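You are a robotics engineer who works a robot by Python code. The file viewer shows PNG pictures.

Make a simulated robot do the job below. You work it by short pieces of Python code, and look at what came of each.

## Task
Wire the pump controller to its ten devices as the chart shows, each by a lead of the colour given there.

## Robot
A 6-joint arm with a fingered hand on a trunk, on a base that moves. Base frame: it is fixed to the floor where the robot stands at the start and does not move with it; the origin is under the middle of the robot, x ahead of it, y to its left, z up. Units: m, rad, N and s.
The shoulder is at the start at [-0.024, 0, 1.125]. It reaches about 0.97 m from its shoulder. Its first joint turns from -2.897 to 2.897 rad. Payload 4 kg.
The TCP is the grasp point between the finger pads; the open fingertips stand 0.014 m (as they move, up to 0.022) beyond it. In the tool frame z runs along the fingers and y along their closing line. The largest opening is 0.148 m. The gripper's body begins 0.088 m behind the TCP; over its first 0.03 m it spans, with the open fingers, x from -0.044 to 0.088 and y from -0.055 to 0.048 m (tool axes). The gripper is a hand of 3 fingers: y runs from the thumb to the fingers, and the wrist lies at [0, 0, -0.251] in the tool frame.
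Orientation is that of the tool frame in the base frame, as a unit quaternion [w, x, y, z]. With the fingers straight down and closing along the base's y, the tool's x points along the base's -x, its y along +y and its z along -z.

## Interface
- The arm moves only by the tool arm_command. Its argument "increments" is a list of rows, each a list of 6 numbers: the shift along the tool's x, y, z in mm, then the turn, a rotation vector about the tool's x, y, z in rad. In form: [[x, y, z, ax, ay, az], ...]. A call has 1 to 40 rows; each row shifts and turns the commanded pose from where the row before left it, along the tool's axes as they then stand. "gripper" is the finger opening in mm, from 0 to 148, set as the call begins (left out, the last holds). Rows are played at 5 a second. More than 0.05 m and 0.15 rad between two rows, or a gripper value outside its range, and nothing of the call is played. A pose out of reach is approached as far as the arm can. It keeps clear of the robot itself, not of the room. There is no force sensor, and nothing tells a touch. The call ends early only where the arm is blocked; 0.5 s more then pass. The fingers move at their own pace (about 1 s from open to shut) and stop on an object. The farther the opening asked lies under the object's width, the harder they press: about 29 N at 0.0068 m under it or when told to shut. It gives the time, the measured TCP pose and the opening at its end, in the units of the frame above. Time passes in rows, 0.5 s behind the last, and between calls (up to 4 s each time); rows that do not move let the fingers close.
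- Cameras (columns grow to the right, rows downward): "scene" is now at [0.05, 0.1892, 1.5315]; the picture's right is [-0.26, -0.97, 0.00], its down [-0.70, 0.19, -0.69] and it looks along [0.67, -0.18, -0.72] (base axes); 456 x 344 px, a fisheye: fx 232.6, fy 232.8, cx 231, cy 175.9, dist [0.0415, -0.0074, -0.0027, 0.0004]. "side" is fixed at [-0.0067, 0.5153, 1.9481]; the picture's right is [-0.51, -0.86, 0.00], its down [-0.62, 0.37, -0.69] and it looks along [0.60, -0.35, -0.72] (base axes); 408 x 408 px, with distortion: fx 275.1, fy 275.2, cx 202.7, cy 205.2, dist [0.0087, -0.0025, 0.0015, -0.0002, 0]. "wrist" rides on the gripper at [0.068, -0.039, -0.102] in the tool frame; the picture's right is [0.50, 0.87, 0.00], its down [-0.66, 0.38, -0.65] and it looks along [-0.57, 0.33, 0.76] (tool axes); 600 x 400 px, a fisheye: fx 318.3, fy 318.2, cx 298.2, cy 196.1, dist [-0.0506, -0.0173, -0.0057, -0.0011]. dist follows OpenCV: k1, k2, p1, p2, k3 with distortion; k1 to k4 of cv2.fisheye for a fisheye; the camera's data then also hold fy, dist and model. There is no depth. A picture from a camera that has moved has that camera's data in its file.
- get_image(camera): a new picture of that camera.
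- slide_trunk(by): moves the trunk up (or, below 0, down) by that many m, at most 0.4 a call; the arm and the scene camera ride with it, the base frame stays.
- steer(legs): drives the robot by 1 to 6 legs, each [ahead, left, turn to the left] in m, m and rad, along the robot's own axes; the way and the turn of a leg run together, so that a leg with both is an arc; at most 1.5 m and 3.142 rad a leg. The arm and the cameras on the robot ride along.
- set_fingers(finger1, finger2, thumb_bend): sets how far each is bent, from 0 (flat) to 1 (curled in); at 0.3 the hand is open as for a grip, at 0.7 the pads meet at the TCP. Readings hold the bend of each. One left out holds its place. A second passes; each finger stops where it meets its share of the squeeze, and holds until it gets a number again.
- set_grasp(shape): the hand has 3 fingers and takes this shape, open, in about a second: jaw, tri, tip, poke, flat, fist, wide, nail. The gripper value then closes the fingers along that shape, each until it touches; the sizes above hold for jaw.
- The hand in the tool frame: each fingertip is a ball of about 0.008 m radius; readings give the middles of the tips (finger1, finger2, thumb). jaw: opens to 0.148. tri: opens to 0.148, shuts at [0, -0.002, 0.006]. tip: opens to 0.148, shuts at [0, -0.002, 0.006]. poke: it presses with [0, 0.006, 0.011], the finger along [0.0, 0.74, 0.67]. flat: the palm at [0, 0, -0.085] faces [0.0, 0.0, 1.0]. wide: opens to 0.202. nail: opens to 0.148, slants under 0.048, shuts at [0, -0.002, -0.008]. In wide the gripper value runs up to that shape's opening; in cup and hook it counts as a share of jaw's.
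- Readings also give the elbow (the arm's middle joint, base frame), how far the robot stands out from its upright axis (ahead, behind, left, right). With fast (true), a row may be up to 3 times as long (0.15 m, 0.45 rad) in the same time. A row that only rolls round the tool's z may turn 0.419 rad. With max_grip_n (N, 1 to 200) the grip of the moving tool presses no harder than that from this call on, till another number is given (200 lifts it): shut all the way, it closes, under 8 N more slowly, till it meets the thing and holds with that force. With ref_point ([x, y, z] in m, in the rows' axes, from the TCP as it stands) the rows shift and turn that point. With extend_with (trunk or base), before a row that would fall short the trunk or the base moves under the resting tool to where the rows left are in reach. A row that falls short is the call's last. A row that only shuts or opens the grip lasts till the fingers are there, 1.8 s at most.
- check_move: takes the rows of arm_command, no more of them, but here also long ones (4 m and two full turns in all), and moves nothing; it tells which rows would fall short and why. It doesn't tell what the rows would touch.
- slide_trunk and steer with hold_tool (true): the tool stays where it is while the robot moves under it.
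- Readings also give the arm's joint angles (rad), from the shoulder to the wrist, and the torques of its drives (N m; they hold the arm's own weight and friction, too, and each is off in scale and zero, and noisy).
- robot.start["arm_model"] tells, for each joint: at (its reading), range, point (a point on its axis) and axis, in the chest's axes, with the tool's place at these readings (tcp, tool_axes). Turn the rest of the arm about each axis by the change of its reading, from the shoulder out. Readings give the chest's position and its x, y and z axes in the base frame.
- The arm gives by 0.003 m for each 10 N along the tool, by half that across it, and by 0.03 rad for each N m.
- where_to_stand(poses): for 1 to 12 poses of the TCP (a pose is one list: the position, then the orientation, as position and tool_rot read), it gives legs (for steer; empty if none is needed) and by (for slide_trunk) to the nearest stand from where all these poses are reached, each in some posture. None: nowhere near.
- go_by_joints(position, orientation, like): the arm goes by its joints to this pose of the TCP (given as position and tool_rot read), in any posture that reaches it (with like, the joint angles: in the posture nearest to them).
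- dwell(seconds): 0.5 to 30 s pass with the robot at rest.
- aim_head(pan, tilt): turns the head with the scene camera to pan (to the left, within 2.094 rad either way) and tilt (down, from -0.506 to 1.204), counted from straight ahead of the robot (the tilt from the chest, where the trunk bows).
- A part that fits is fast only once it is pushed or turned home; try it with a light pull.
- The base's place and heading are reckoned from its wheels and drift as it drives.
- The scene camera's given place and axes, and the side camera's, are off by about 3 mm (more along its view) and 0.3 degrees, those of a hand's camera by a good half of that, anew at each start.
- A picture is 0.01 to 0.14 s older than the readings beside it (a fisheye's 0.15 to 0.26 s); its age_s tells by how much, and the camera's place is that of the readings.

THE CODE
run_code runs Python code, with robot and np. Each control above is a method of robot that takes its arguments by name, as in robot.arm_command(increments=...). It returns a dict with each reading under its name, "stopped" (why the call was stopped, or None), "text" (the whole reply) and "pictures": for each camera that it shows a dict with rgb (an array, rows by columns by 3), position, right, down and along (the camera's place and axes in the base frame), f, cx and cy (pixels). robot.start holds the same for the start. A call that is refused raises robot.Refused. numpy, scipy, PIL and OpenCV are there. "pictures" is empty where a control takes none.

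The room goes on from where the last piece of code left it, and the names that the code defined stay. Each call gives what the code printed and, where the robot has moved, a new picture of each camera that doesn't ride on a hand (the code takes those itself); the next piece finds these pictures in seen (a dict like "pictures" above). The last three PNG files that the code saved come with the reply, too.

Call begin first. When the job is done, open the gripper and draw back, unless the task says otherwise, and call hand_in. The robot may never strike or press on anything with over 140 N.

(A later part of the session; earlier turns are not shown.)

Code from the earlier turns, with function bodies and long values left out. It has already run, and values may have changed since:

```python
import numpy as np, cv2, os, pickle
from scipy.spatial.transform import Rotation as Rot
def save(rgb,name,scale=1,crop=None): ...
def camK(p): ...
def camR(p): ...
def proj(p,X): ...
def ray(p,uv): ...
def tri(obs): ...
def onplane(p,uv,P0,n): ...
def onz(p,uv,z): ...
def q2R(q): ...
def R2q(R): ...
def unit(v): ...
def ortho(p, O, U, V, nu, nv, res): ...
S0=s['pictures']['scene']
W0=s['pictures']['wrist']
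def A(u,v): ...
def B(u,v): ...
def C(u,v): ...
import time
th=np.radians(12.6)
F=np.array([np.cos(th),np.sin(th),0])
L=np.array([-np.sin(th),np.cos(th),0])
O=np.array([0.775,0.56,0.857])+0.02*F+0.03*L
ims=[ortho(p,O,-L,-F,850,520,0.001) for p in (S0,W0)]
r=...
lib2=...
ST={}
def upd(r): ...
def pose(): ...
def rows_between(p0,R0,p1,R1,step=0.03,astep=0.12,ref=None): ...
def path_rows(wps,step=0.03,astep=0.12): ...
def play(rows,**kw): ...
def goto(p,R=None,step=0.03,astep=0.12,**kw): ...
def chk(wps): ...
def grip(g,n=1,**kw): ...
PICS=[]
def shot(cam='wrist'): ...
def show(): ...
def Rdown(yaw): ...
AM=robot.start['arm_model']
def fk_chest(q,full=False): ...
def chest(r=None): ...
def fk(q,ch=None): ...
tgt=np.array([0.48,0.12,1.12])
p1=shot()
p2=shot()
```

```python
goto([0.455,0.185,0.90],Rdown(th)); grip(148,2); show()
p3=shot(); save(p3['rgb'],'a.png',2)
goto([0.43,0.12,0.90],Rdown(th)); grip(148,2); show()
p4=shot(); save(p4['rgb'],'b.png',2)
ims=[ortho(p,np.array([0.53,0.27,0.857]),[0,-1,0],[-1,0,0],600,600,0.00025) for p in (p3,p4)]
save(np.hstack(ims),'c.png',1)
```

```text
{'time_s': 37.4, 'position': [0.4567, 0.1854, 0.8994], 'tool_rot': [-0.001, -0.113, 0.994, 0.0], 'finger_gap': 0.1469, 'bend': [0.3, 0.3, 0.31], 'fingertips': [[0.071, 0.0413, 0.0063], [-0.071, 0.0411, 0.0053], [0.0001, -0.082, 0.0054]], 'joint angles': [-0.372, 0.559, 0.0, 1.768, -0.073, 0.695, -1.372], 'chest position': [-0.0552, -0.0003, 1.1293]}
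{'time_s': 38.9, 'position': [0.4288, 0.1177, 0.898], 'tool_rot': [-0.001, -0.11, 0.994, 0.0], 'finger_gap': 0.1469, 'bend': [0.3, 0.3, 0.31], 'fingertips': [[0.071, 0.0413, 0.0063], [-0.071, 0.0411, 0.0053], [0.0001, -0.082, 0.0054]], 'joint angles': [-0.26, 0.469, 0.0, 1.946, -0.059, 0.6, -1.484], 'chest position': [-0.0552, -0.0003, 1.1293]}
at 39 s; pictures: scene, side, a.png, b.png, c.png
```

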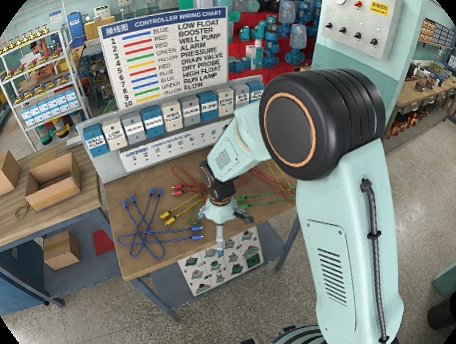

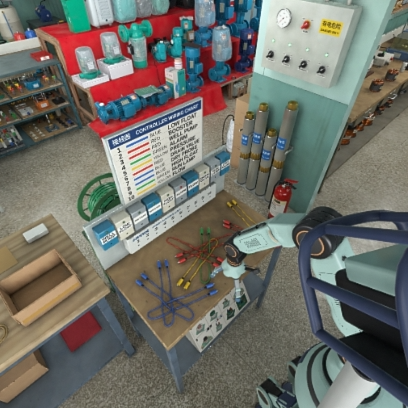

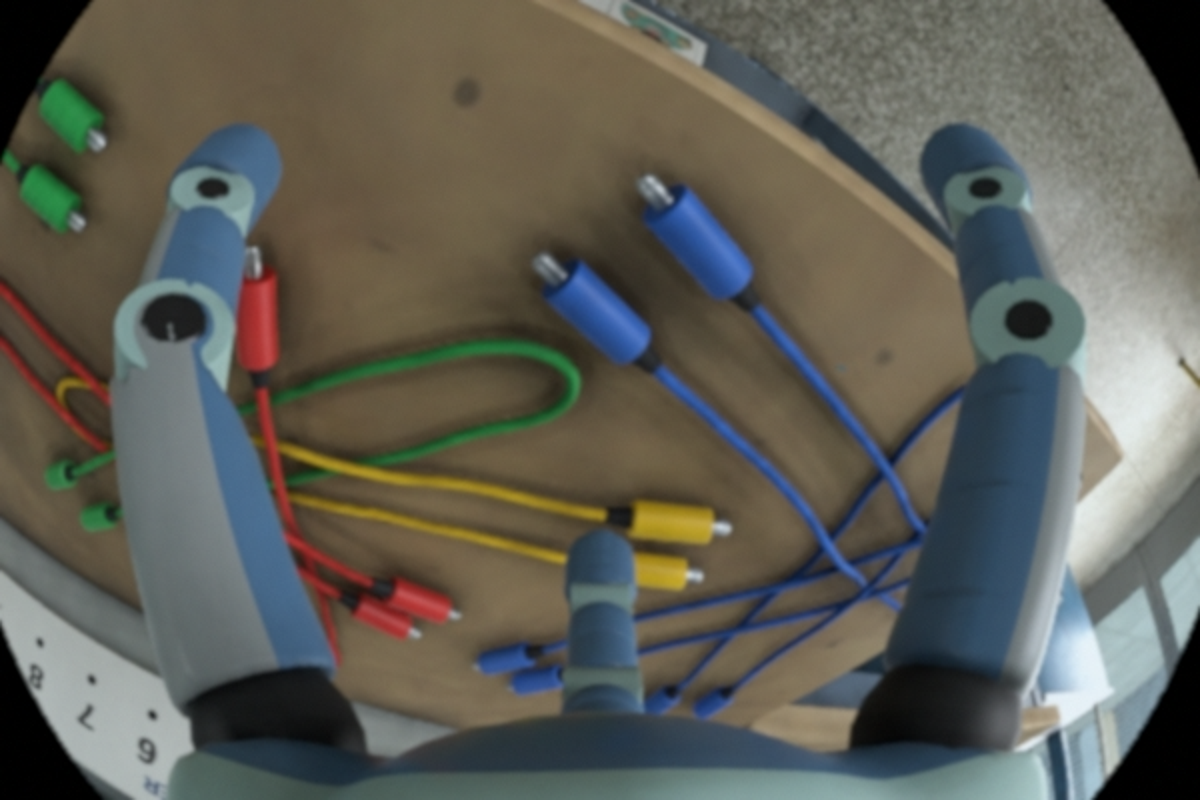

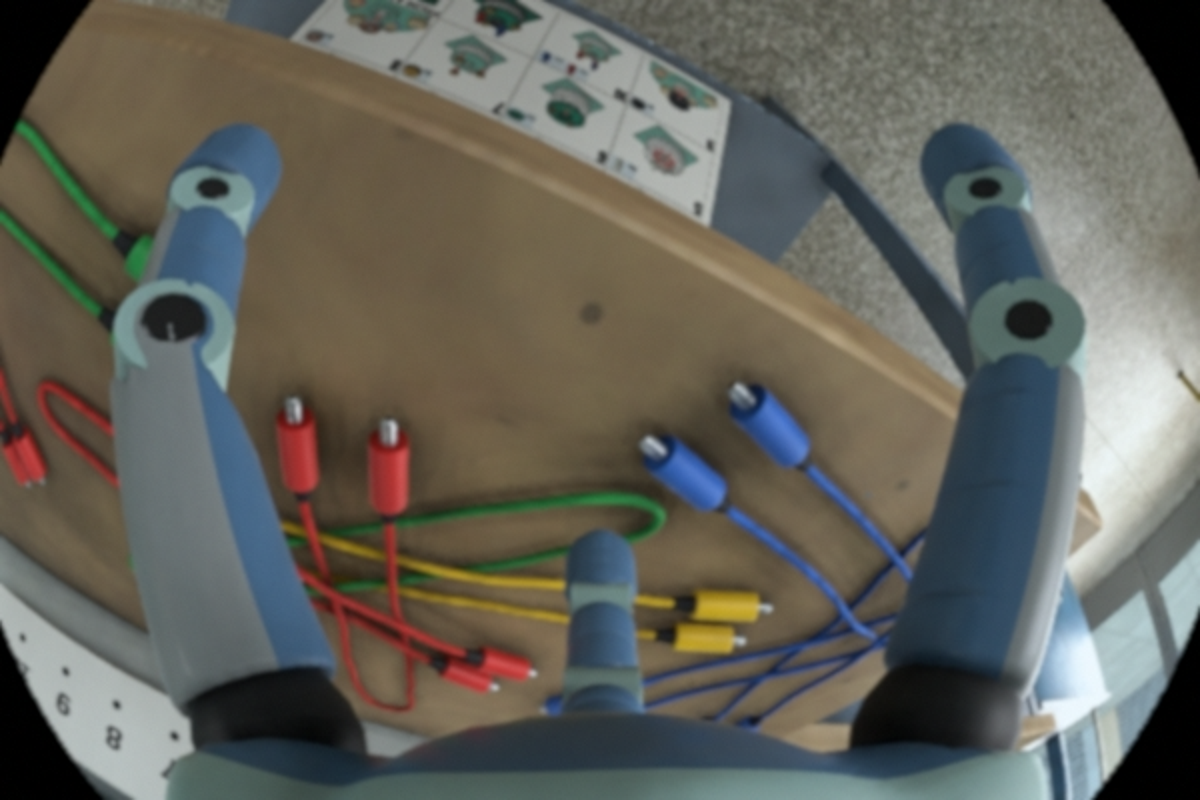

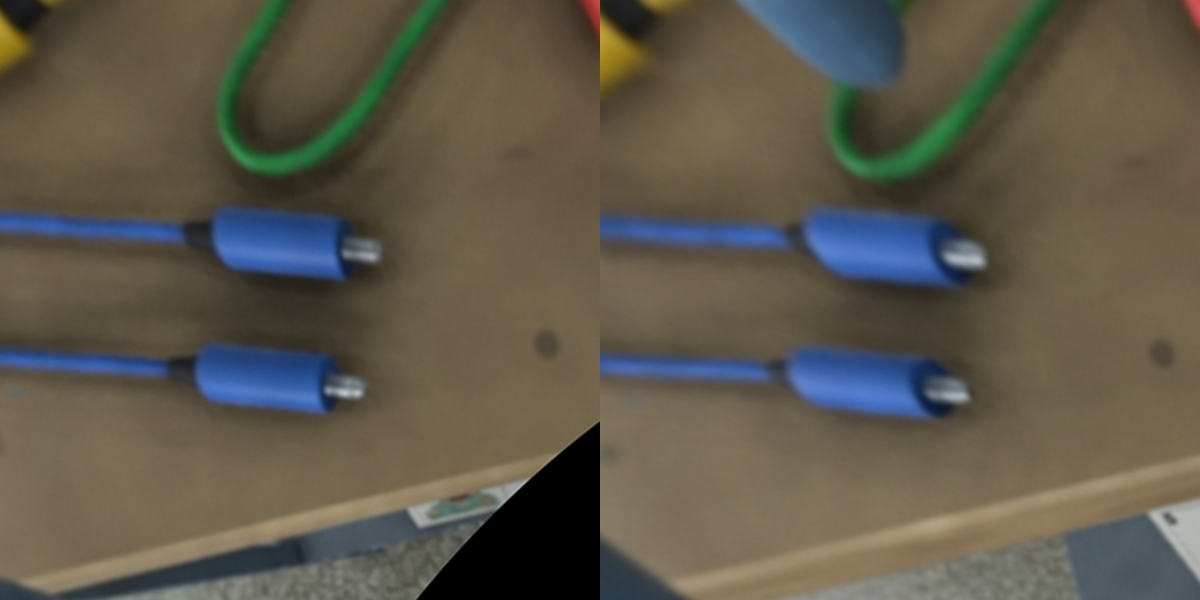

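```python
def h(p,u,v,s=2): return (p,((u+.5)/s-.5,(v+.5)/s-.5))
print('spot',tri([h(p1,654,51),h(p2,559,52),h(p3,467,92),h(p4,591,313)]))
print('spot2',tri([h(p1,840,184),h(p2,881,272),h(p3,884,357),h(p4,903,485)]))
print('pin',tri([h(p1,684,125),h(p2,614,183),h(p3,541,260),h(p4,646,442)]))
print('pin2',tri([h(p1,730,93),h(p2,697,122),h(p3,646,181),h(p4,735,389)]))
# camera in the tool frame
for p in (W0,p1,p2,p3,p4):
    rd=p.get('rd',robot.start); R=q2R(rd['tool_rot']); t=np.array(rd['position'])
    print(R.T@(p['position']-t), (R.T@camR(p)).T.ravel(), (fk(rd['joint angles'],chest(rd))[0]-t)*1000)
WT=dict(W0); R=q2R(robot.start['tool_rot']); WT['position']=R.T@(W0['position']-robot.start['position'])
for k in('right','down','along'): WT[k]=R.T@W0[k]
for n,pts,sc in [('open',[(213,188),(175,318),(275,720)],2),('tip20',[(355,216),(228,247),(205,535)],1.5),('nail20',[(314,202),(186,239),(200,535)],1.5)]:
    for (u,v),x in zip(pts,[0.009,0.011,0.0]):
        print(n,onplane(WT,h(WT,u,v,sc)[1],[x,0,0],[1,0,0]))
print(proj(WT,np.array(ST['r']['fingertips']))*2+.5)
```

```text
spot (array([0.4457, 0.1332, 0.8488]), [0.42272175956593583, 0.8613222874211471, 1.3842215343360356, 0.11578490433556765])
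spot2 (array([0.4191, 0.2791, 0.8495]), [0.5902431345365918, 1.6482228208271748, 1.595906452909823, 0.3278133268186297])
pin (array([0.4663, 0.1762, 0.857 ]), [0.41472715094014867, 0.896260635499583, 1.2300548411323378, 0.6581387218025097])
pin2 (array([0.4322, 0.1803, 0.8568]), [0.5934207837246699, 0.8686646304848603, 1.3335018152471307, 0.7887358169849884])
[ 0.0684 -0.038  -0.1019] [ 0.4987  0.8668 -0.0002 -0.6548  0.3766 -0.6553 -0.5679  0.3269  0.7554] [-0.707   1.0426 -0.5817]
[ 0.068  -0.0393 -0.1029] [ 0.5019  0.8649 -0.0012 -0.6552  0.3793 -0.6533 -0.5646  0.3287  0.7571] [-0.7687  0.0688  0.1056]
[ 0.069  -0.0402 -0.1021] [ 0.5013  0.8653 -0.0005 -0.6554  0.3793 -0.6532 -0.565   0.3278  0.7572] [-1.9064 -1.2987 -0.0868]
[ 0.0682 -0.0385 -0.1018] [ 0.5008  0.8655  0.0008 -0.6536  0.3788 -0.6553 -0.5675  0.3277  0.7554] [-1.9862 -0.8994 -0.3825]
[ 0.0686 -0.0374 -0.1026] [ 0.4985  0.8669  0.0015 -0.6553  0.3779 -0.654  -0.5675  0.325   0.7565] [-1.7224  0.6552  0.6961]
open [ 0.009  -0.0794 -0.013 ]
open [ 0.011  -0.0664 -0.0465]
open [ 0.     -0.0373 -0.0852]
tip20 [ 0.009  -0.0282 -0.0096]
tip20 [ 0.011  -0.0496 -0.0385]
tip20 [ 0.     -0.0376 -0.0846]
nail20 [ 0.009  -0.0383 -0.0112]
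nail20 [ 0.011  -0.0573 -0.041 ]
nail20 [ 0.     -0.0383 -0.0848]
[[945.1185 179.9805]
 [593.6079 561.7326]
 [238.091  183.1986]]
at 39 s; pictures: none, as the robot has not moved
```

```python
goto([0.45,0.1,1.10],Rdown(th))
print(ST['r']['text'])
ims=[]
for b in [0.0,0.15,0.45,0.55,0.6,0.65,0.7,0.75,0.8,0.9,1.0]:
    r=upd(robot.set_fingers(finger1=0.55,finger2=0.55,thumb_bend=b))
    print(b,r['bend'],r['fingertips'],r['finger_gap'],r['shape'])
    if b in (0.0,0.6,0.75,0.8,0.9,1.0): ims.append(shot()['rgb'])
save(np.vstack([np.hstack(ims[:2]),np.hstack(ims[2:4]),np.hstack(ims[4:6])]),'a.png',1)
```

```text
time_s: 40.7
position: [0.448, 0.1006, 1.0995]
tool_rot: [0.002, -0.109, 0.994, 0.0]
finger_gap: 0.1469
shape: jaw
bend: [0.3, 0.3, 0.31]
fingertips: [[0.071, 0.0413, 0.0063], [-0.071, 0.0411, 0.0053], [0.0001, -0.082, 0.0054]]
joint angles: [-0.225, 0.194, 0.0, 1.702, -0.031, 1.115, -1.552]
joint torques: [-0.25, -13.79, -0.85, -9.15, -0.05, 0.11, 0.05]
elbow: [0.1281, 0.0232, 1.4681]
joints allow a turn about the tool's z of: [4.538, -1.396]
trunk travel left (down, up): [-0.275, 0.042]
robot x, y, heading: [-0.0013, -0.0048, 0.002]
stands out: [0.521, 0.278, 0.352, 0.26]
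chest position: [-0.0552, -0.0003, 1.1293]
chest axes: [[0.9912, 0.0, -0.1322], [0.0, 1.0, 0.0], [0.1322, 0.0, 0.9912]]
head pan, tilt: [-0.262, 0.805]
0.0 [0.51, 0.51, 0.0] [[0.0356, 0.0216, 0.0091], [-0.036, 0.021, 0.0095], [-0.0003, -0.1105, -0.0153]] 0.1237 fingers
0.15 [0.55, 0.55, 0.19] [[0.0314, 0.0177, 0.006], [-0.0311, 0.0184, 0.0059], [-0.0003, -0.1042, -0.0061]] 0.111 fingers
0.45 [0.55, 0.55, 0.45] [[0.0314, 0.0177, 0.006], [-0.0311, 0.0184, 0.0059], [-0.0003, -0.0599, 0.0075]] 0.0682 fingers
0.55 [0.55, 0.55, 0.55] [[0.0314, 0.0177, 0.006], [-0.0311, 0.0184, 0.0059], [-0.0004, -0.0356, 0.0062]] 0.0471 fingers
0.6 [0.55, 0.55, 0.6] [[0.0314, 0.0177, 0.006], [-0.0311, 0.0184, 0.0059], [-0.0004, -0.0257, 0.0059]] 0.0387 fingers
0.65 [0.55, 0.55, 0.65] [[0.0314, 0.0177, 0.006], [-0.0311, 0.0184, 0.0059], [0.0001, -0.0175, 0.0057]] 0.032 fingers
0.7 [0.55, 0.55, 0.7] [[0.0314, 0.0177, 0.006], [-0.0311, 0.0184, 0.0059], [0.0004, -0.008, 0.0061]] 0.0254 fingers
0.75 [0.55, 0.55, 0.79] [[0.0314, 0.0177, 0.006], [-0.0311, 0.0184, 0.0059], [-0.0001, 0.0033, -0.0024]] 0.0204 fingers
0.8 [0.55, 0.55, 0.86] [[0.0314, 0.0177, 0.006], [-0.0311, 0.0184, 0.0059], [-0.0002, 0.0107, -0.0108]] 0.0204 fingers
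0.9 [0.55, 0.55, 0.91] [[0.0314, 0.0177, 0.006], [-0.0311, 0.0184, 0.0059], [0.0004, 0.0225, -0.0259]] 0.0295 fingers
1.0 [0.55, 0.55, 1.0] [[0.0314, 0.0177, 0.006], [-0.0311, 0.0184, 0.0059], [0.0, 0.0292, -0.0385]] 0.0401 fingers
at 53 s; pictures: scene, side, a.png
```

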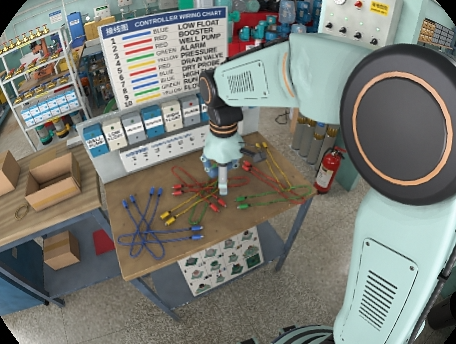

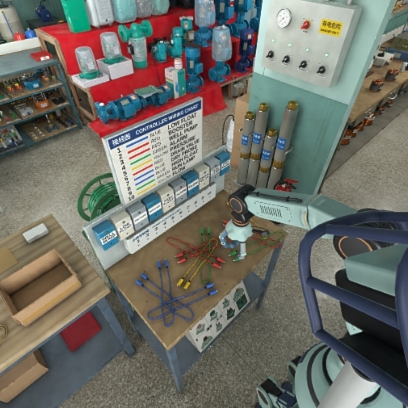

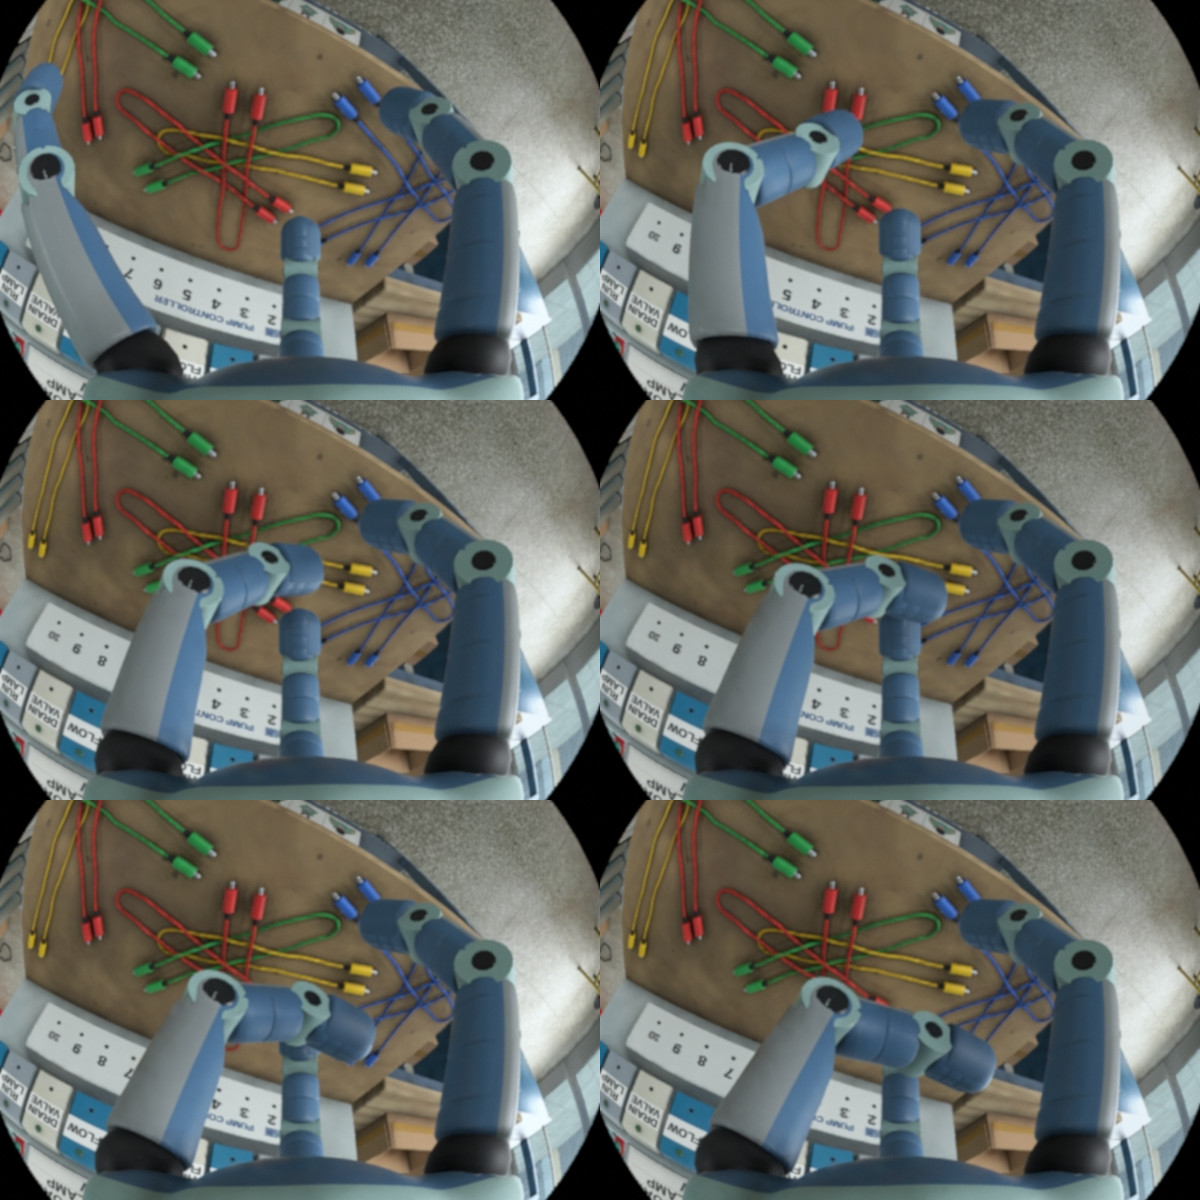

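```python
upd(robot.set_grasp(shape='jaw'))
goto([0.42,0.0,1.25],Rdown(th))
for by in (-0.06,-0.06):
    r=upd(robot.slide_trunk(by=by)); print(r['text'])
p=shot('side'); save(p['rgb'],'a.png',2.5)
```

```text
time_s: 57.0
position: [0.4203, 0.0005, 1.1918]
tool_rot: [0.0, -0.11, 0.994, 0.001]
finger_gap: 0.148
shape: jaw
bend: [0.3, 0.3, 0.3]
fingertips: [[0.0717, 0.0414, 0.0064], [-0.0708, 0.0405, 0.0057], [-0.0002, -0.0821, 0.0061]]
joint angles: [-0.002, 0.017, 0.0, 1.442, 0.002, 1.511, -1.787]
joint torques: [0.41, -12.19, -0.81, -9.12, -0.05, 0.03, 0.01]
elbow: [0.072, 0.001, 1.4298]
trunk travel left (down, up): [-0.215, 0.102]
robot x, y, heading: [-0.0012, -0.0048, 0.002]
stands out: [0.493, 0.304, 0.352, 0.26]
chest position: [-0.0651, -0.0003, 1.07]
chest axes: [[0.985, 0.0, -0.1725], [0.0, 1.0, 0.0], [0.1725, 0.0, 0.985]]
head pan, tilt: [-0.262, 0.805]
time_s: 58.3
position: [0.4191, -0.0002, 1.1318]
tool_rot: [0.0, -0.11, 0.994, 0.001]
finger_gap: 0.148
shape: jaw
bend: [0.3, 0.3, 0.3]
fingertips: [[0.0717, 0.0414, 0.0064], [-0.0708, 0.0405, 0.0057], [-0.0002, -0.0821, 0.0061]]
joint angles: [0.0, 0.0, 0.0, 1.435, 0.002, 1.513, -1.789]
joint torques: [-0.14, -12.03, -0.88, -9.11, -0.05, 0.08, 0.03]
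elbow: [0.0738, 0.0027, 1.3664]
trunk travel left (down, up): [-0.155, 0.162]
robot x, y, heading: [-0.0013, -0.0048, 0.002]
stands out: [0.492, 0.315, 0.352, 0.26]
chest position: [-0.0665, 0.0005, 1.0107]
chest axes: [[0.9809, 0.0, -0.1944], [0.0, 1.0, 0.0], [0.1944, 0.0, 0.9809]]
head pan, tilt: [-0.262, 0.805]
at 58 s; pictures: scene, side, a.png
```

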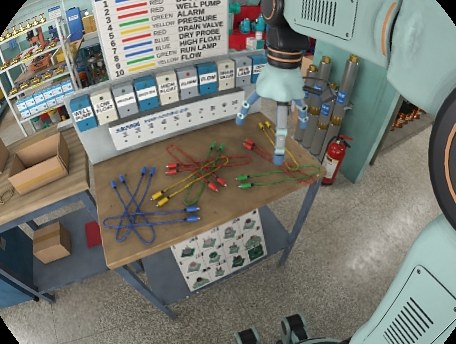

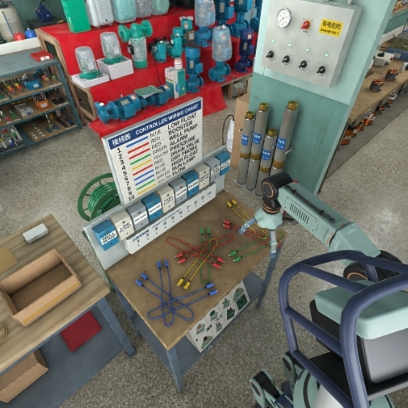

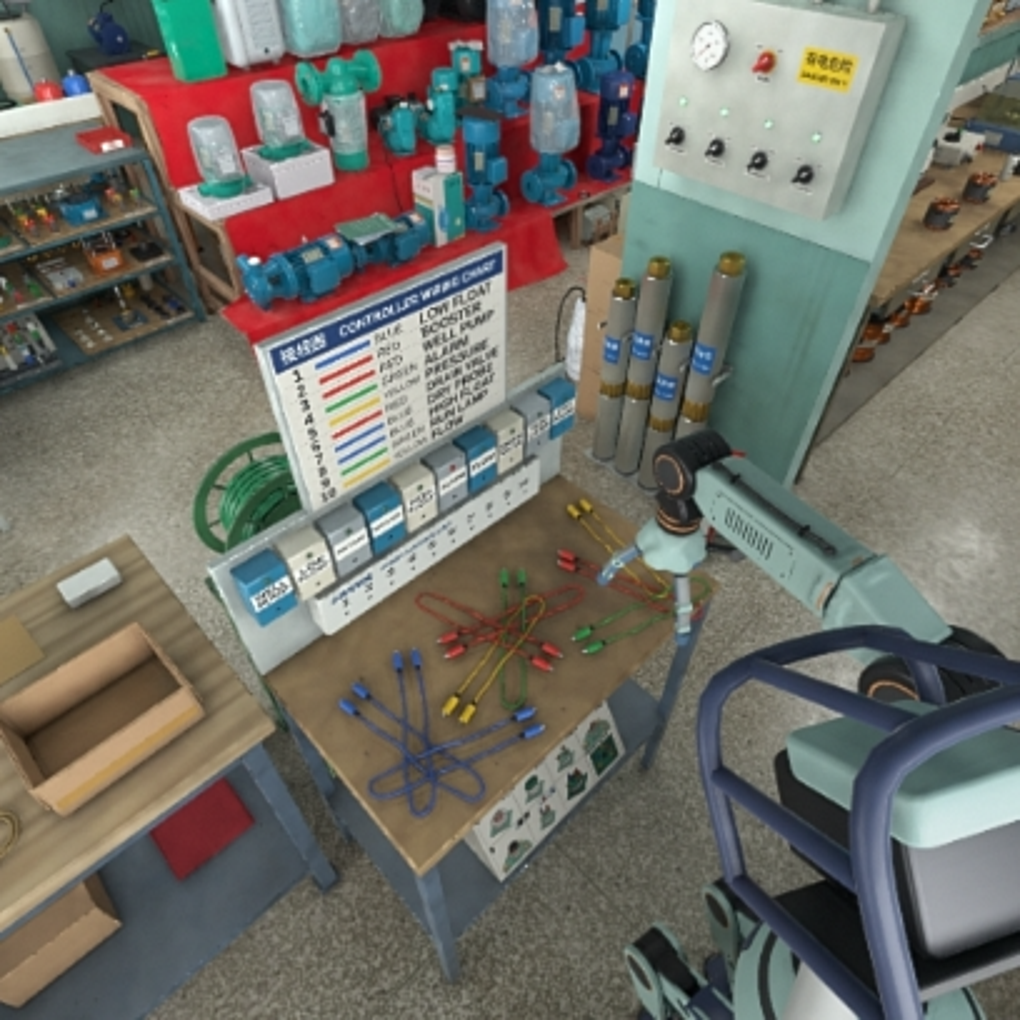

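```python
r=upd(robot.slide_trunk(by=0.12)); show()
r=upd(robot.steer(legs=[[0,0,float(th)-0.002]])); print(r['text'])
r=upd(robot.aim_head(pan=-0.2,tilt=1.1))
save(shot('scene')['rgb'],'a.png',2.5)
```

```text
{'time_s': 60.3, 'position': [0.4198, -0.0001, 1.2507], 'tool_rot': [0.002, -0.109, 0.994, -0.001], 'finger_gap': 0.148, 'bend': [0.3, 0.3, 0.3], 'fingertips': [[0.0717, 0.0414, 0.0064], [-0.0708, 0.0405, 0.0057], [-0.0002, -0.0821, 0.0061]], 'joint angles': [-0.002, 0.023, 0.0, 1.492, -0.002, 1.492, -1.787], 'chest position': [-0.0556, -0.0003, 1.1294]}
time_s: 61.6
position: [0.4083, 0.0909, 1.2507]
tool_rot: [0.001, -0.218, 0.976, -0.001]
finger_gap: 0.148
shape: jaw
bend: [0.3, 0.3, 0.3]
fingertips: [[0.0717, 0.0414, 0.0064], [-0.0708, 0.0405, 0.0057], [-0.0002, -0.0821, 0.0061]]
joint angles: [-0.002, 0.023, 0.0, 1.491, -0.002, 1.492, -1.787]
joint torques: [0.51, -11.79, -0.78, -9.28, 0.0, 0.07, 0.02]
elbow: [0.066, 0.0155, 1.4892]
trunk travel left (down, up): [-0.275, 0.042]
robot x, y, heading: [-0.0014, -0.0004, 0.217]
stands out: [0.492, 0.278, 0.352, 0.26]
chest position: [-0.0532, -0.0119, 1.13]
chest axes: [[0.9673, 0.2164, -0.1321], [-0.2183, 0.9759, -0.0001], [0.1289, 0.0289, 0.9912]]
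head pan, tilt: [-0.262, 0.805]
at 63 s; pictures: scene, side, a.png
```

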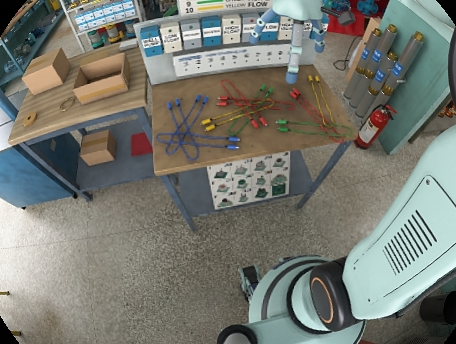

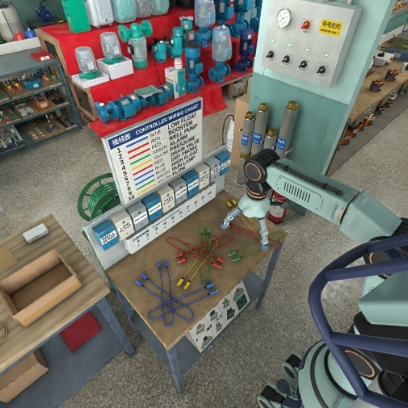

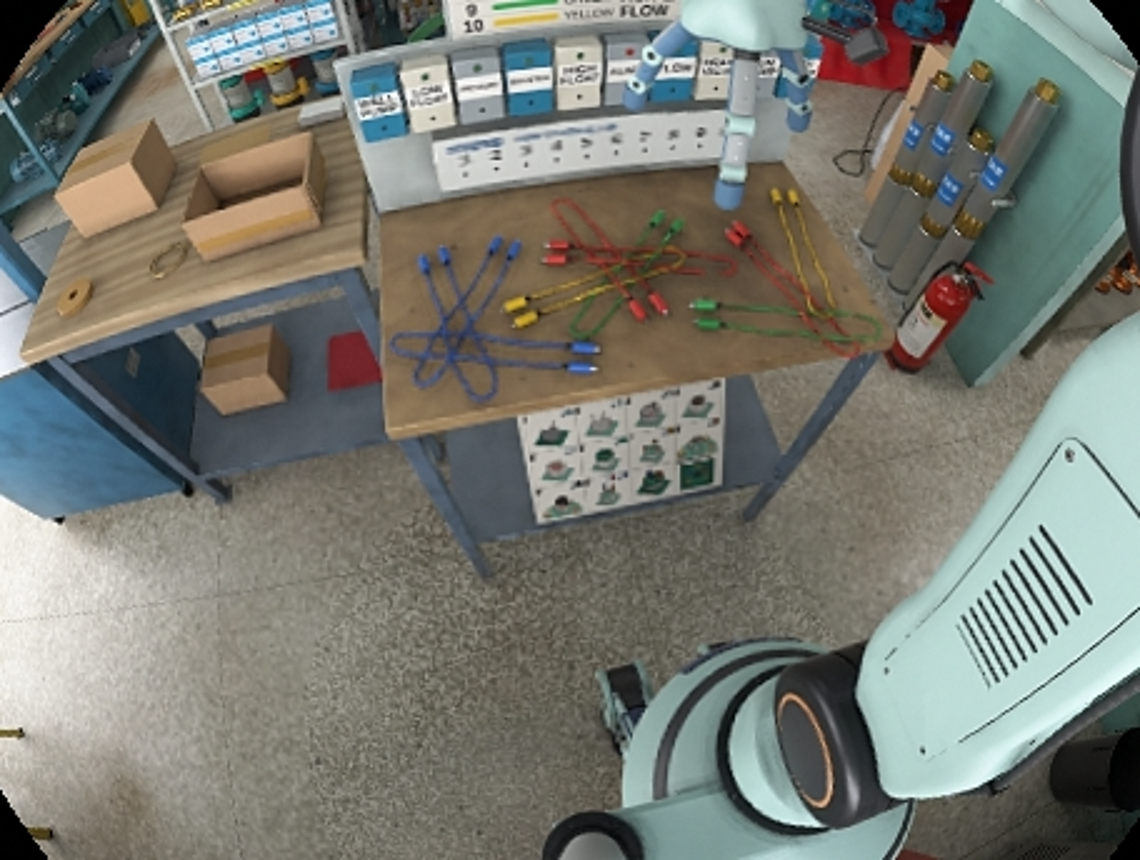

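```python
lib3=r'''
from scipy.optimize import least_squares
JI=[0,1,3,4,5,6]
LO=np.array([AM['range'][i][0] for i in JI]); HI=np.array([AM['range'][i][1] for i in JI])
AX=[unit(AM['axis'][i]) for i in JI]; PT=[np.array(AM['point'][i]) for i in JI]; Q0=np.array([AM['at'][i] for i in JI])
TA=np.array(AM['tool_axes']).T; u_,s_,vt_=np.linalg.svd(TA); TA=u_@vt_; TC=np.array(AM['tcp'])
def rod(a,t):
    K=np.array([[0,-a[2],a[1]],[a[2],0,-a[0]],[-a[1],a[0],0]]); return np.eye(3)+np.sin(t)*K+(1-np.cos(t))*K@K
def fk6(q):
    R=np.eye(3); t=np.zeros(3); ax=[];pt=[]
    for a,c,d in zip(AX,PT,q-Q0):
        ax.append(R@a); pt.append(R@c+t); Ri=rod(a,d); t=R@(c-Ri@c)+t; R=R@Ri
    return R@TC+t,R@TA,np.array(ax),np.array(pt)
def q6(r=None): return np.array((r or ST['r'])['joint angles'])[JI]
def q7(q): return [float(x) for x in [q[0],q[1],0,q[2],q[3],q[4],q[5]]]
def ik(p,R,q,ch=None,it=40,clip=True):
    c,C=ch or chest(); p=C.T@(np.asarray(p)-c); R=C.T@R; q=np.array(q,float)
    for i in range(it):
        pp,RR,ax,pt=fk6(q); e=np.r_[p-pp,0.3*Rot.from_matrix(R@RR.T).as_rotvec()]
        if np.linalg.norm(e)<1e-5: break
        J=np.vstack([np.cross(ax,pp-pt).T,0.3*ax.T]); dq=np.linalg.solve(J.T@J+1e-5*np.eye(6),J.T@e)
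        m=np.abs(dq).max(); q=q+dq*min(1,0.4/m)
        if clip: q=np.clip(q,LO,HI)
    return q,np.linalg.norm(e)
def ik_all(p,R,ch=None):
    out=[]
    for j5,j6 in [(0,1),(1.5,1),(-1.5,1),(0,-1),(1.5,-1),(-1.5,-1)]:
        for j7 in(-2,0,2):
            q,e=ik(p,R,[0,0.5,1.4,j5,j6,j7],ch,clip=False)
            q=(q+np.pi)%(2*np.pi)-np.pi
            if e<1e-4 and np.all(q>LO) and np.all(q<HI) and not any(np.abs(q-o).max()<.01 for o in out): out.append(q)
    return out
def frame(a,up=(0,0,1)):
    a=unit(a); l=unit(np.cross(up,a)); return np.array([a,l,np.cross(a,l)]).T
def toolR(aw,at,ut,upw=(0,0,1)):
    return frame(aw,upw)@frame(at,ut).T
def optB(phi): phi=np.radians(phi); return np.array([0,-np.cos(phi),np.sin(phi)]),np.array([0,-np.sin(phi),-np.cos(phi)])
def optC(phi): phi=np.radians(phi); return np.array([0,np.cos(phi),np.sin(phi)]),np.array([0,np.sin(phi),-np.cos(phi)])
def optA(phi): phi=np.radians(phi); return np.array([-np.cos(phi),0,np.sin(phi)]),np.array([-np.sin(phi),0,-np.cos(phi)])
'''
open('lib3.py','w').write(lib3); exec(lib3)
c,Cc=chest()
for adv in (0.08,0.12,0.16):
  ch=(c+adv*F,Cc); print('adv',adv)
  for nm,o in (('A35',optA(35)),('B45',optB(45)),('C25',optC(25))):
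    for (lat,z) in [(0.32,1.051),(0.21,0.936),(0,0.936),(0,1.051)]:
        P=F*0.815+L*lat+[0,0,z]
        print(nm,lat,z,[q.round(2).tolist() for q in ik_all(P,toolR(F,*o),ch)])
```

```text
adv 0.08
A35 0.32 1.051 [[-0.49, 0.95, 0.65, -0.42, 0.9, -0.92], [-0.49, 0.95, 0.65, 2.72, -0.9, 2.22]]
A35 0.21 0.936 [[-0.33, 0.89, 1.12, -0.5, 0.47, -0.87], [-0.33, 0.89, 1.12, 2.64, -0.47, 2.28]]
A35 0 0.936 [[0.0, 0.78, 1.32, -0.0, 0.3, -1.57]]
A35 0 1.051 [[0.0, 0.63, 1.24, -0.0, 0.52, -1.57]]
B45 0.32 1.051 [[-0.52, 0.84, 0.97, -0.74, 0.62, -2.17], [-0.52, 0.84, 0.97, 2.4, -0.62, 0.97]]
B45 0.21 0.936 [[-0.35, 0.85, 1.3, -1.2, 0.29, -1.74], [-0.35, 0.85, 1.3, 1.94, -0.29, 1.4]]
B45 0 0.936 []
B45 0 1.051 []
C25 0.32 1.051 []
C25 0.21 0.936 [[-0.32, 0.98, 0.85, -0.24, 0.78, 0.44]]
C25 0 0.936 [[0.0, 0.86, 1.09, -0.0, 0.62, 0.0]]
C25 0 1.051 [[0.0, 0.74, 0.98, 0.0, 0.85, 0.0]]
adv 0.12
A35 0.32 1.051 [[-0.52, 0.79, 0.98, -0.51, 0.77, -0.79], [-0.52, 0.79, 0.98, 2.63, -0.77, 2.35]]
A35 0.21 0.936 [[-0.35, 0.78, 1.33, -0.66, 0.39, -0.68], [-0.35, 0.78, 1.33, 2.48, -0.39, 2.46]]
A35 0 0.936 [[0.0, 0.69, 1.51, -0.0, 0.2, -1.57]]
A35 0 1.051 [[0.0, 0.53, 1.45, -0.0, 0.43, -1.57]]
B45 0.32 1.051 [[-0.55, 0.72, 1.2, -0.88, 0.56, -1.99], [-0.55, 0.72, 1.19, 2.26, -0.57, 1.15]]
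B45 0.21 0.936 [[-0.37, 0.76, 1.49, -1.53, 0.29, -1.38], [-0.37, 0.76, 1.49, 1.61, -0.29, 1.76]]
B45 0 0.936 []
B45 0 1.051 []
C25 0.32 1.051 [[-0.5, 0.94, 0.62, -0.29, 1.09, 0.57], [-0.5, 0.94, 0.62, 2.85, -1.09, -2.57]]
C25 0.21 0.936 [[-0.33, 0.85, 1.12, -0.3, 0.65, 0.53], [-0.33, 0.85, 1.12, 2.84, -0.65, -2.62]]
C25 0 0.936 [[0.0, 0.75, 1.32, -0.0, 0.5, 0.0]]
C25 0 1.051 [[0.0, 0.61, 1.23, -0.0, 0.74, 0.0]]
adv 0.16
A35 0.32 1.051 [[-0.56, 0.68, 1.2, -0.59, 0.69, -0.66], [-0.56, 0.68, 1.2, 2.55, -0.69, 2.48]]
A35 0.21 0.936 [[-0.38, 0.7, 1.51, -0.86, 0.33, -0.45], [-0.38, 0.7, 1.51, 2.28, -0.33, 2.69]]
A35 0 0.936 [[0.0, 0.61, 1.69, -0.0, 0.11, -1.57]]
A35 0 1.051 [[0.0, 0.43, 1.62, -0.0, 0.35, -1.57]]
B45 0.32 1.051 [[-0.58, 0.63, 1.38, -1.02, 0.54, -1.81], [-0.58, 0.63, 1.38, 2.12, -0.54, 1.33]]
B45 0.21 0.936 [[-0.4, 0.69, 1.65, -1.79, 0.32, -1.09], [-0.4, 0.69, 1.65, 1.35, -0.32, 2.05]]
B45 0 0.936 []
B45 0 1.051 []
C25 0.32 1.051 [[-0.53, 0.77, 0.95, -0.34, 0.94, 0.66], [-0.53, 0.77, 0.95, 2.8, -0.94, -2.48]]
C25 0.21 0.936 [[-0.36, 0.75, 1.34, -0.37, 0.55, 0.62], [-0.36, 0.75, 1.34, 2.77, -0.55, -2.52]]
C25 0 0.936 [[0.0, 0.65, 1.52, -0.0, 0.41, 0.0]]
C25 0 1.051 [[0.0, 0.5, 1.43, -0.0, 0.65, 0.0]]
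at 63 s; pictures: none, as the robot has not moved
```

```python
r=upd(robot.steer(legs=[[0.12,-0.01,0]])); print(r['text'])
r=upd(robot.slide_trunk(by=-0.06)); 
r=upd(robot.aim_head(pan=-0.3,tilt=0.8)); show()
RC=toolR(F,*optC(30))
P=F*0.72+[0,0,0.99]
print(chk([(P,RC)]))
```

```text
time_s: 64.4
position: [0.5289, 0.1088, 1.2508]
tool_rot: [0.001, -0.219, 0.976, -0.001]
finger_gap: 0.148
shape: jaw
bend: [0.3, 0.3, 0.3]
fingertips: [[0.0717, 0.0414, 0.0064], [-0.0708, 0.0405, 0.0057], [-0.0002, -0.0821, 0.0061]]
joint angles: [-0.002, 0.023, 0.0, 1.491, -0.002, 1.492, -1.787]
joint torques: [0.14, -11.8, -0.83, -9.21, -0.05, 0.12, 0.02]
elbow: [0.19, 0.0362, 1.4899]
trunk travel left (down, up): [-0.275, 0.042]
robot x, y, heading: [0.119, 0.0142, 0.223]
stands out: [0.493, 0.277, 0.345, 0.26]
chest position: [0.0665, 0.0042, 1.1299]
chest axes: [[0.9669, 0.2176, -0.1329], [-0.2196, 0.9756, 0.0001], [0.1297, 0.0291, 0.9911]]
head pan, tilt: [-0.202, 1.098]
{'time_s': 66.9, 'position': [0.528, 0.1079, 1.1916], 'tool_rot': [0.001, -0.219, 0.976, -0.001], 'finger_gap': 0.148, 'bend': [0.3, 0.3, 0.3], 'fingertips': [[0.0717, 0.0414, 0.0064], [-0.0708, 0.0405, 0.0057], [-0.0002, -0.0821, 0.0061]], 'joint angles': [-0.002, 0.016, 0.0, 1.44, -0.002, 1.511, -1.787], 'chest position': [0.0564, 0.0011, 1.0673]}
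every row is in reach
fingertips at the last pose, as now bent (base frame): [[0.725, 0.235, 1.005], [0.756, 0.096, 1.005], [0.637, 0.143, 0.943]]
at 67 s; pictures: scene, side
```

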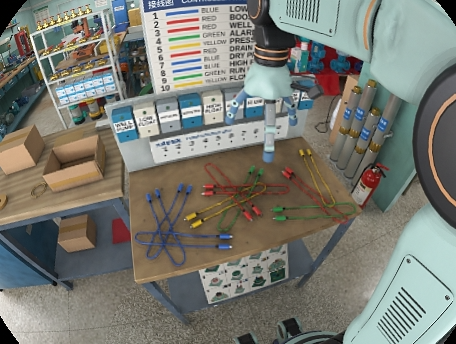

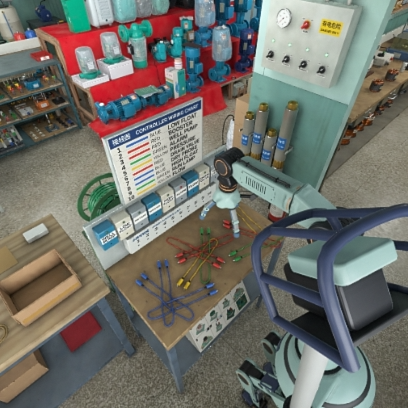

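```python
lib4=r'''
CMD={}
def sync():
    p,R=pose(); CMD['p']=p; CMD['R']=R
def mv(wps,step=0.03,astep=0.12,settle=0,**kw):
    # waypoints (p,R[,step]) from the commanded pose
    p0,R0=CMD['p'],CMD['R']; rows=[]
    for w in wps:
        p1=np.asarray(w[0],float); R1=R0 if w[1] is None else w[1]
        rows+=rows_between(p0,R0,p1,R1,w[2] if len(w)>2 else step,astep); p0,R0=p1,R1
    rows+=[[0]*6]*settle
    r=play(rows,**kw)
    CMD['p'],CMD['R']=p0,R0
    p,R=pose(); e=np.linalg.norm(p-p0); ea=np.linalg.norm(Rot.from_matrix(R.T@R0).as_rotvec())
    if r.get('stopped') or e>0.012 or ea>0.06:
        print('OFF TARGET',(p-p0)*1000,ea,r['text'][:400]); sync(); raise RuntimeError('move failed')
    return r
def go(p,R=None,**kw): return mv([(p,R)],**kw)
_shot0=shot
def shot(cam='wrist'):
    p=robot.get_image(camera=cam)['pictures'][cam]; p=dict(p); p['rd']={k:v for k,v in ST['r'].items() if k not in('pictures','text')}; p['cam']=cam
    p['cmd']=(CMD['p'].copy(),CMD['R'].copy())
    PICS.append(p); p['id']=len(PICS)-1
    return p
def grid(ims,n):
    ims=list(ims)
    while len(ims)%n: ims.append(np.zeros_like(ims[0]))
    return np.vstack([np.hstack(ims[i:i+n]) for i in range(0,len(ims),n)])
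def opt(az,phi):
    az=np.radians(az); phi=np.radians(phi); d=np.array([np.cos(az),np.sin(az),0]); z=np.array([0,0,1.])
    return d*np.cos(phi)+z*np.sin(phi), d*np.sin(phi)-z*np.cos(phi)
def W(f,l,z): return F*f+L*l+np.array([0,0,z])
def FL(X): X=np.asarray(X); return np.stack([X@F,X@L,X[...,2]],-1)
'''
open('lib4.py','w').write(lib4); exec(lib4)
sync()
RS=toolR(F,*opt(150,40))
scan=[]
go(W(0.66,0,1.05),RS,gripper=120)
for l in (0.28,0.14,0.0,-0.14,-0.28):
    go(W(0.72,l,1.0),RS,settle=2); p=shot(); scan.append(p)
    print(FL(ST['r']['position']),ST['r']['joint angles'])
save(grid([p['rgb'][::-1,::-1] for p in scan],2),'a.png',1.3)
```

```text
[0.7208 0.2813 1.    ] [-0.579, 0.468, 0.0, 1.529, -0.915, 0.562, 0.188]
[0.7201 0.14   0.9998] [-0.325, 0.309, 0.0, 1.773, -0.871, 0.328, 0.014]
[0.7216 0.0021 1.0017] [-0.026, 0.248, 0.0, 1.854, -0.131, 0.171, -0.899]
[ 0.7194 -0.1387  0.999 ] [0.283, 0.291, 0.0, 1.798, 0.827, 0.291, -2.035]
[ 0.7212 -0.2806  1.0006] [0.545, 0.436, 0.0, 1.578, 0.918, 0.52, -2.264]
at 78 s; pictures: scene, side, a.png
```

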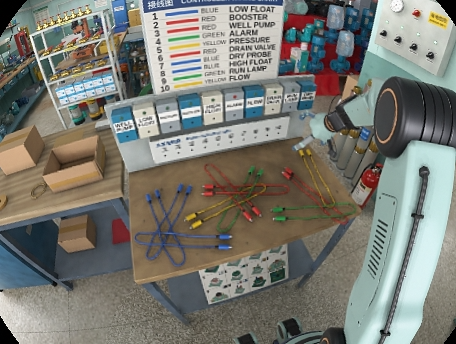

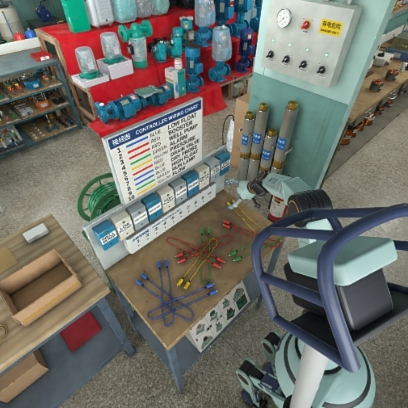

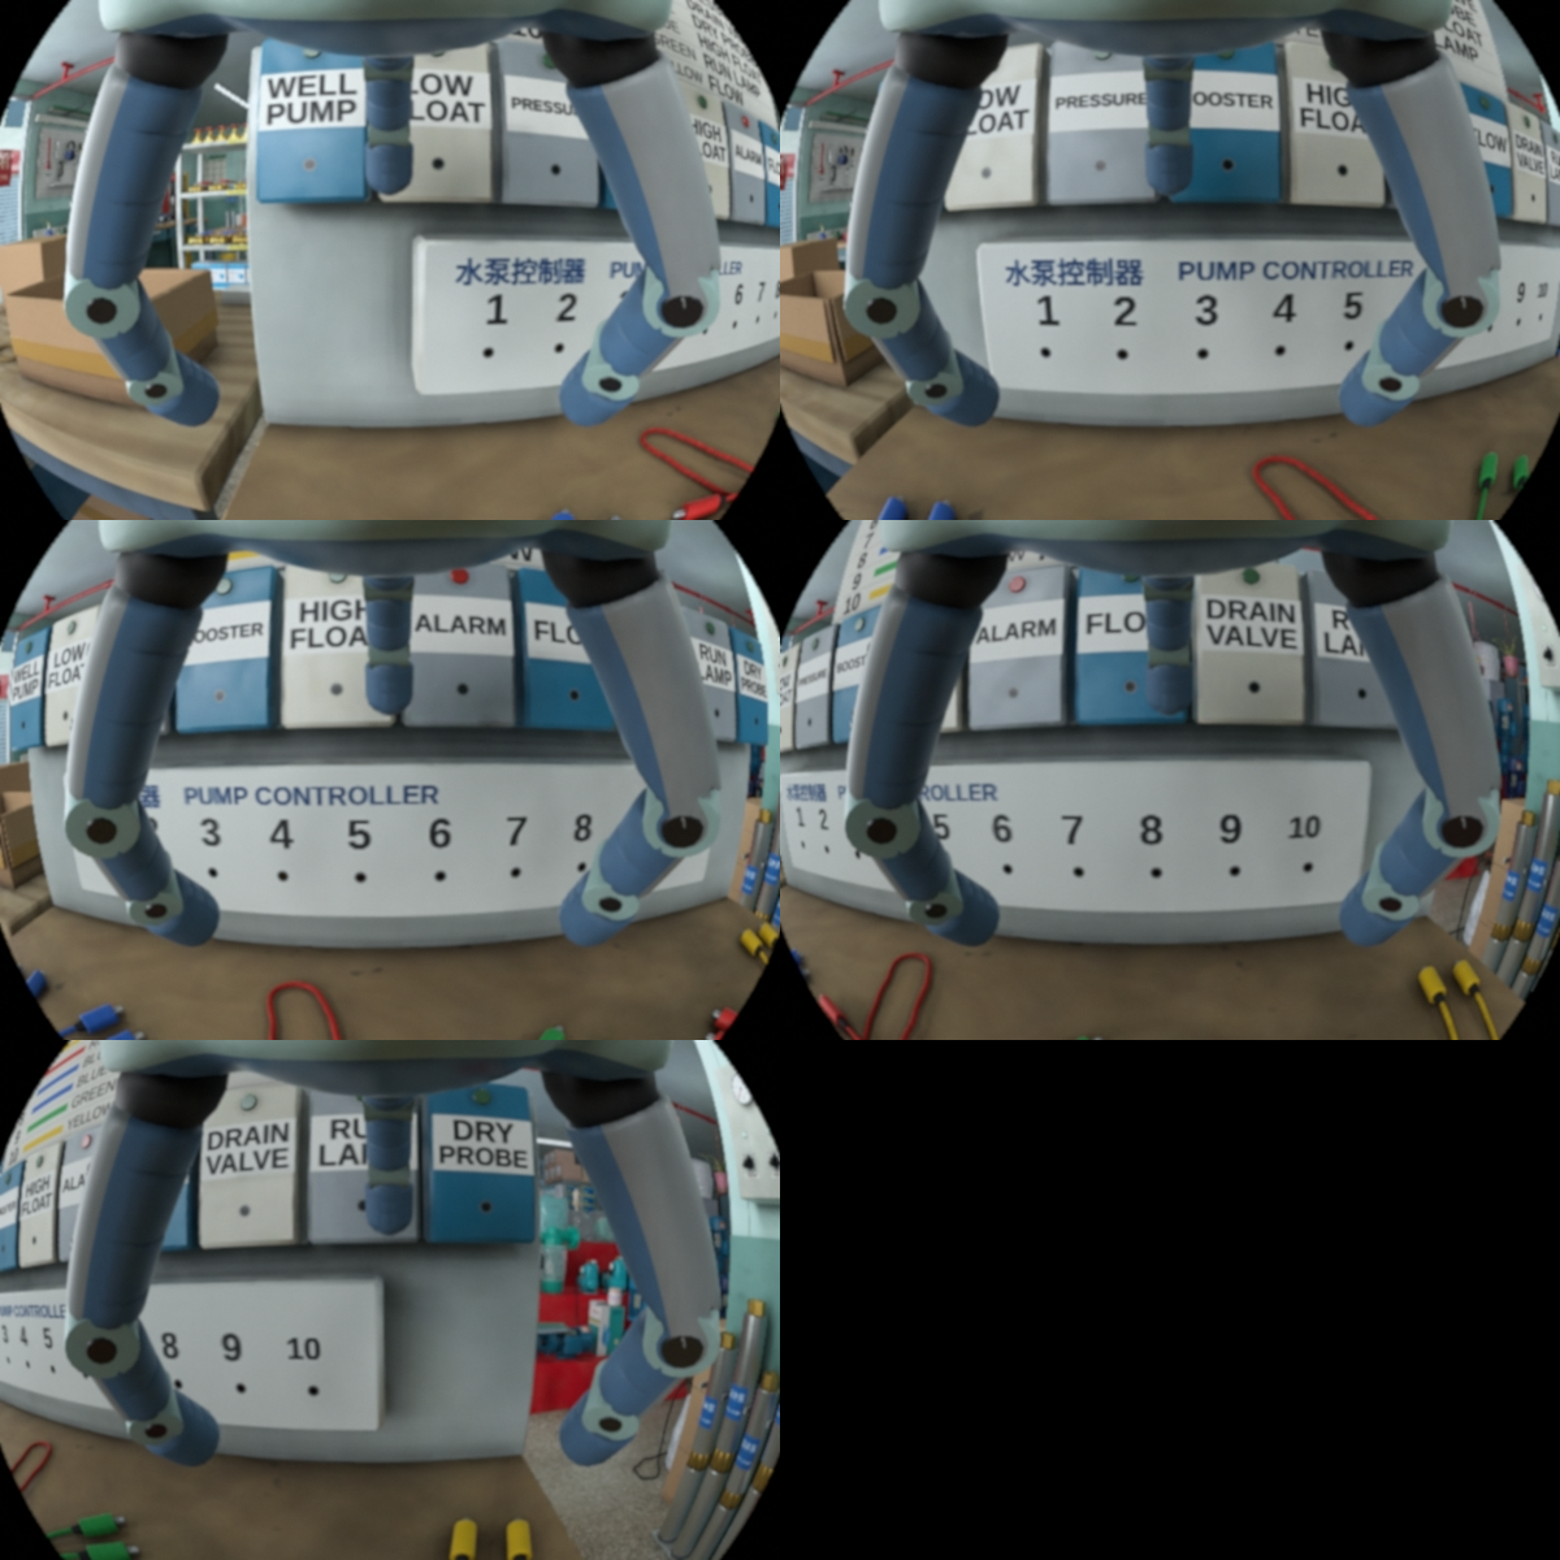

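```python
upd(robot.aim_head(pan=-0.25,tilt=0.35))
pc=shot('scene'); save(pc['rgb'],'a.png',5,(130,100,310,250))
upd(robot.aim_head(pan=-0.3,tilt=0.8))
go(W(0.70,-0.15,1.0),RS,gripper=50)
views=[(0.76,-0.12,0.96,150,40),(0.76,-0.12,1.05,150,40),(0.76,0.0,1.05,120,30),(0.77,0.0,0.95,90,30),(0.77,0.1,0.95,90,30),(0.77,0.1,1.06,90,30),(0.77,0.24,1.06,90,35),
       (0.76,0.15,0.96,180,35),(0.76,0.15,1.06,180,35),(0.76,0.0,1.06,210,35),(0.76,-0.1,0.96,210,35),(0.76,-0.22,1.04,150,25)]
for f,l,z,az,ph in views:
    R=toolR(F,*opt(az,ph)); go(W(f,l,z),R,settle=3); p=shot(); scan.append(p)
    print(FL(ST['r']['position']),ST['r']['joint angles'])
save(grid([p['rgb'][::-1,::-1] for p in scan[5:]],3),'b.png',1)
```

```text
[ 0.7628 -0.1192  0.9585] [0.22, 0.433, 0.0, 1.688, 0.798, 0.23, -1.97]
[ 0.7614 -0.1204  1.0495] [0.227, 0.312, 0.0, 1.597, 0.44, 0.408, -1.599]
[ 0.7585 -0.0008  1.0502] [-0.021, 0.342, 0.0, 1.468, -0.031, 0.634, -0.478]
[ 0.77   -0.0008  0.9491] [-0.017, 0.482, 0.0, 1.538, -0.03, 0.426, 0.044]
[0.7693 0.1013 0.9492] [-0.204, 0.51, 0.0, 1.487, -0.291, 0.476, 0.422]
[0.7706 0.1014 1.0586] [-0.211, 0.401, 0.0, 1.342, -0.208, 0.723, 0.323]
[0.7732 0.2402 1.0602] [-0.461, 0.501, 0.0, 1.225, -0.48, 0.749, 0.71]
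[0.7607 0.152  0.9601] [-0.304, 0.48, 0.0, 1.557, -0.564, 0.401, -0.82]
[0.7591 0.1493 1.0601] [-0.314, 0.368, 0.0, 1.438, -0.393, 0.616, -1.016]
[0.7612 0.0015 1.0588] [-0.021, 0.3, 0.0, 1.541, -0.035, 0.517, -2.046]
[ 0.7597 -0.0986  0.9606] [0.175, 0.435, 0.0, 1.628, 0.391, 0.325, -2.587]
[ 0.7592 -0.2188  1.0396] [0.379, 0.517, 0.0, 1.185, 0.274, 0.881, -1.538]
at 104 s; pictures: scene, side, a.png, b.png
```

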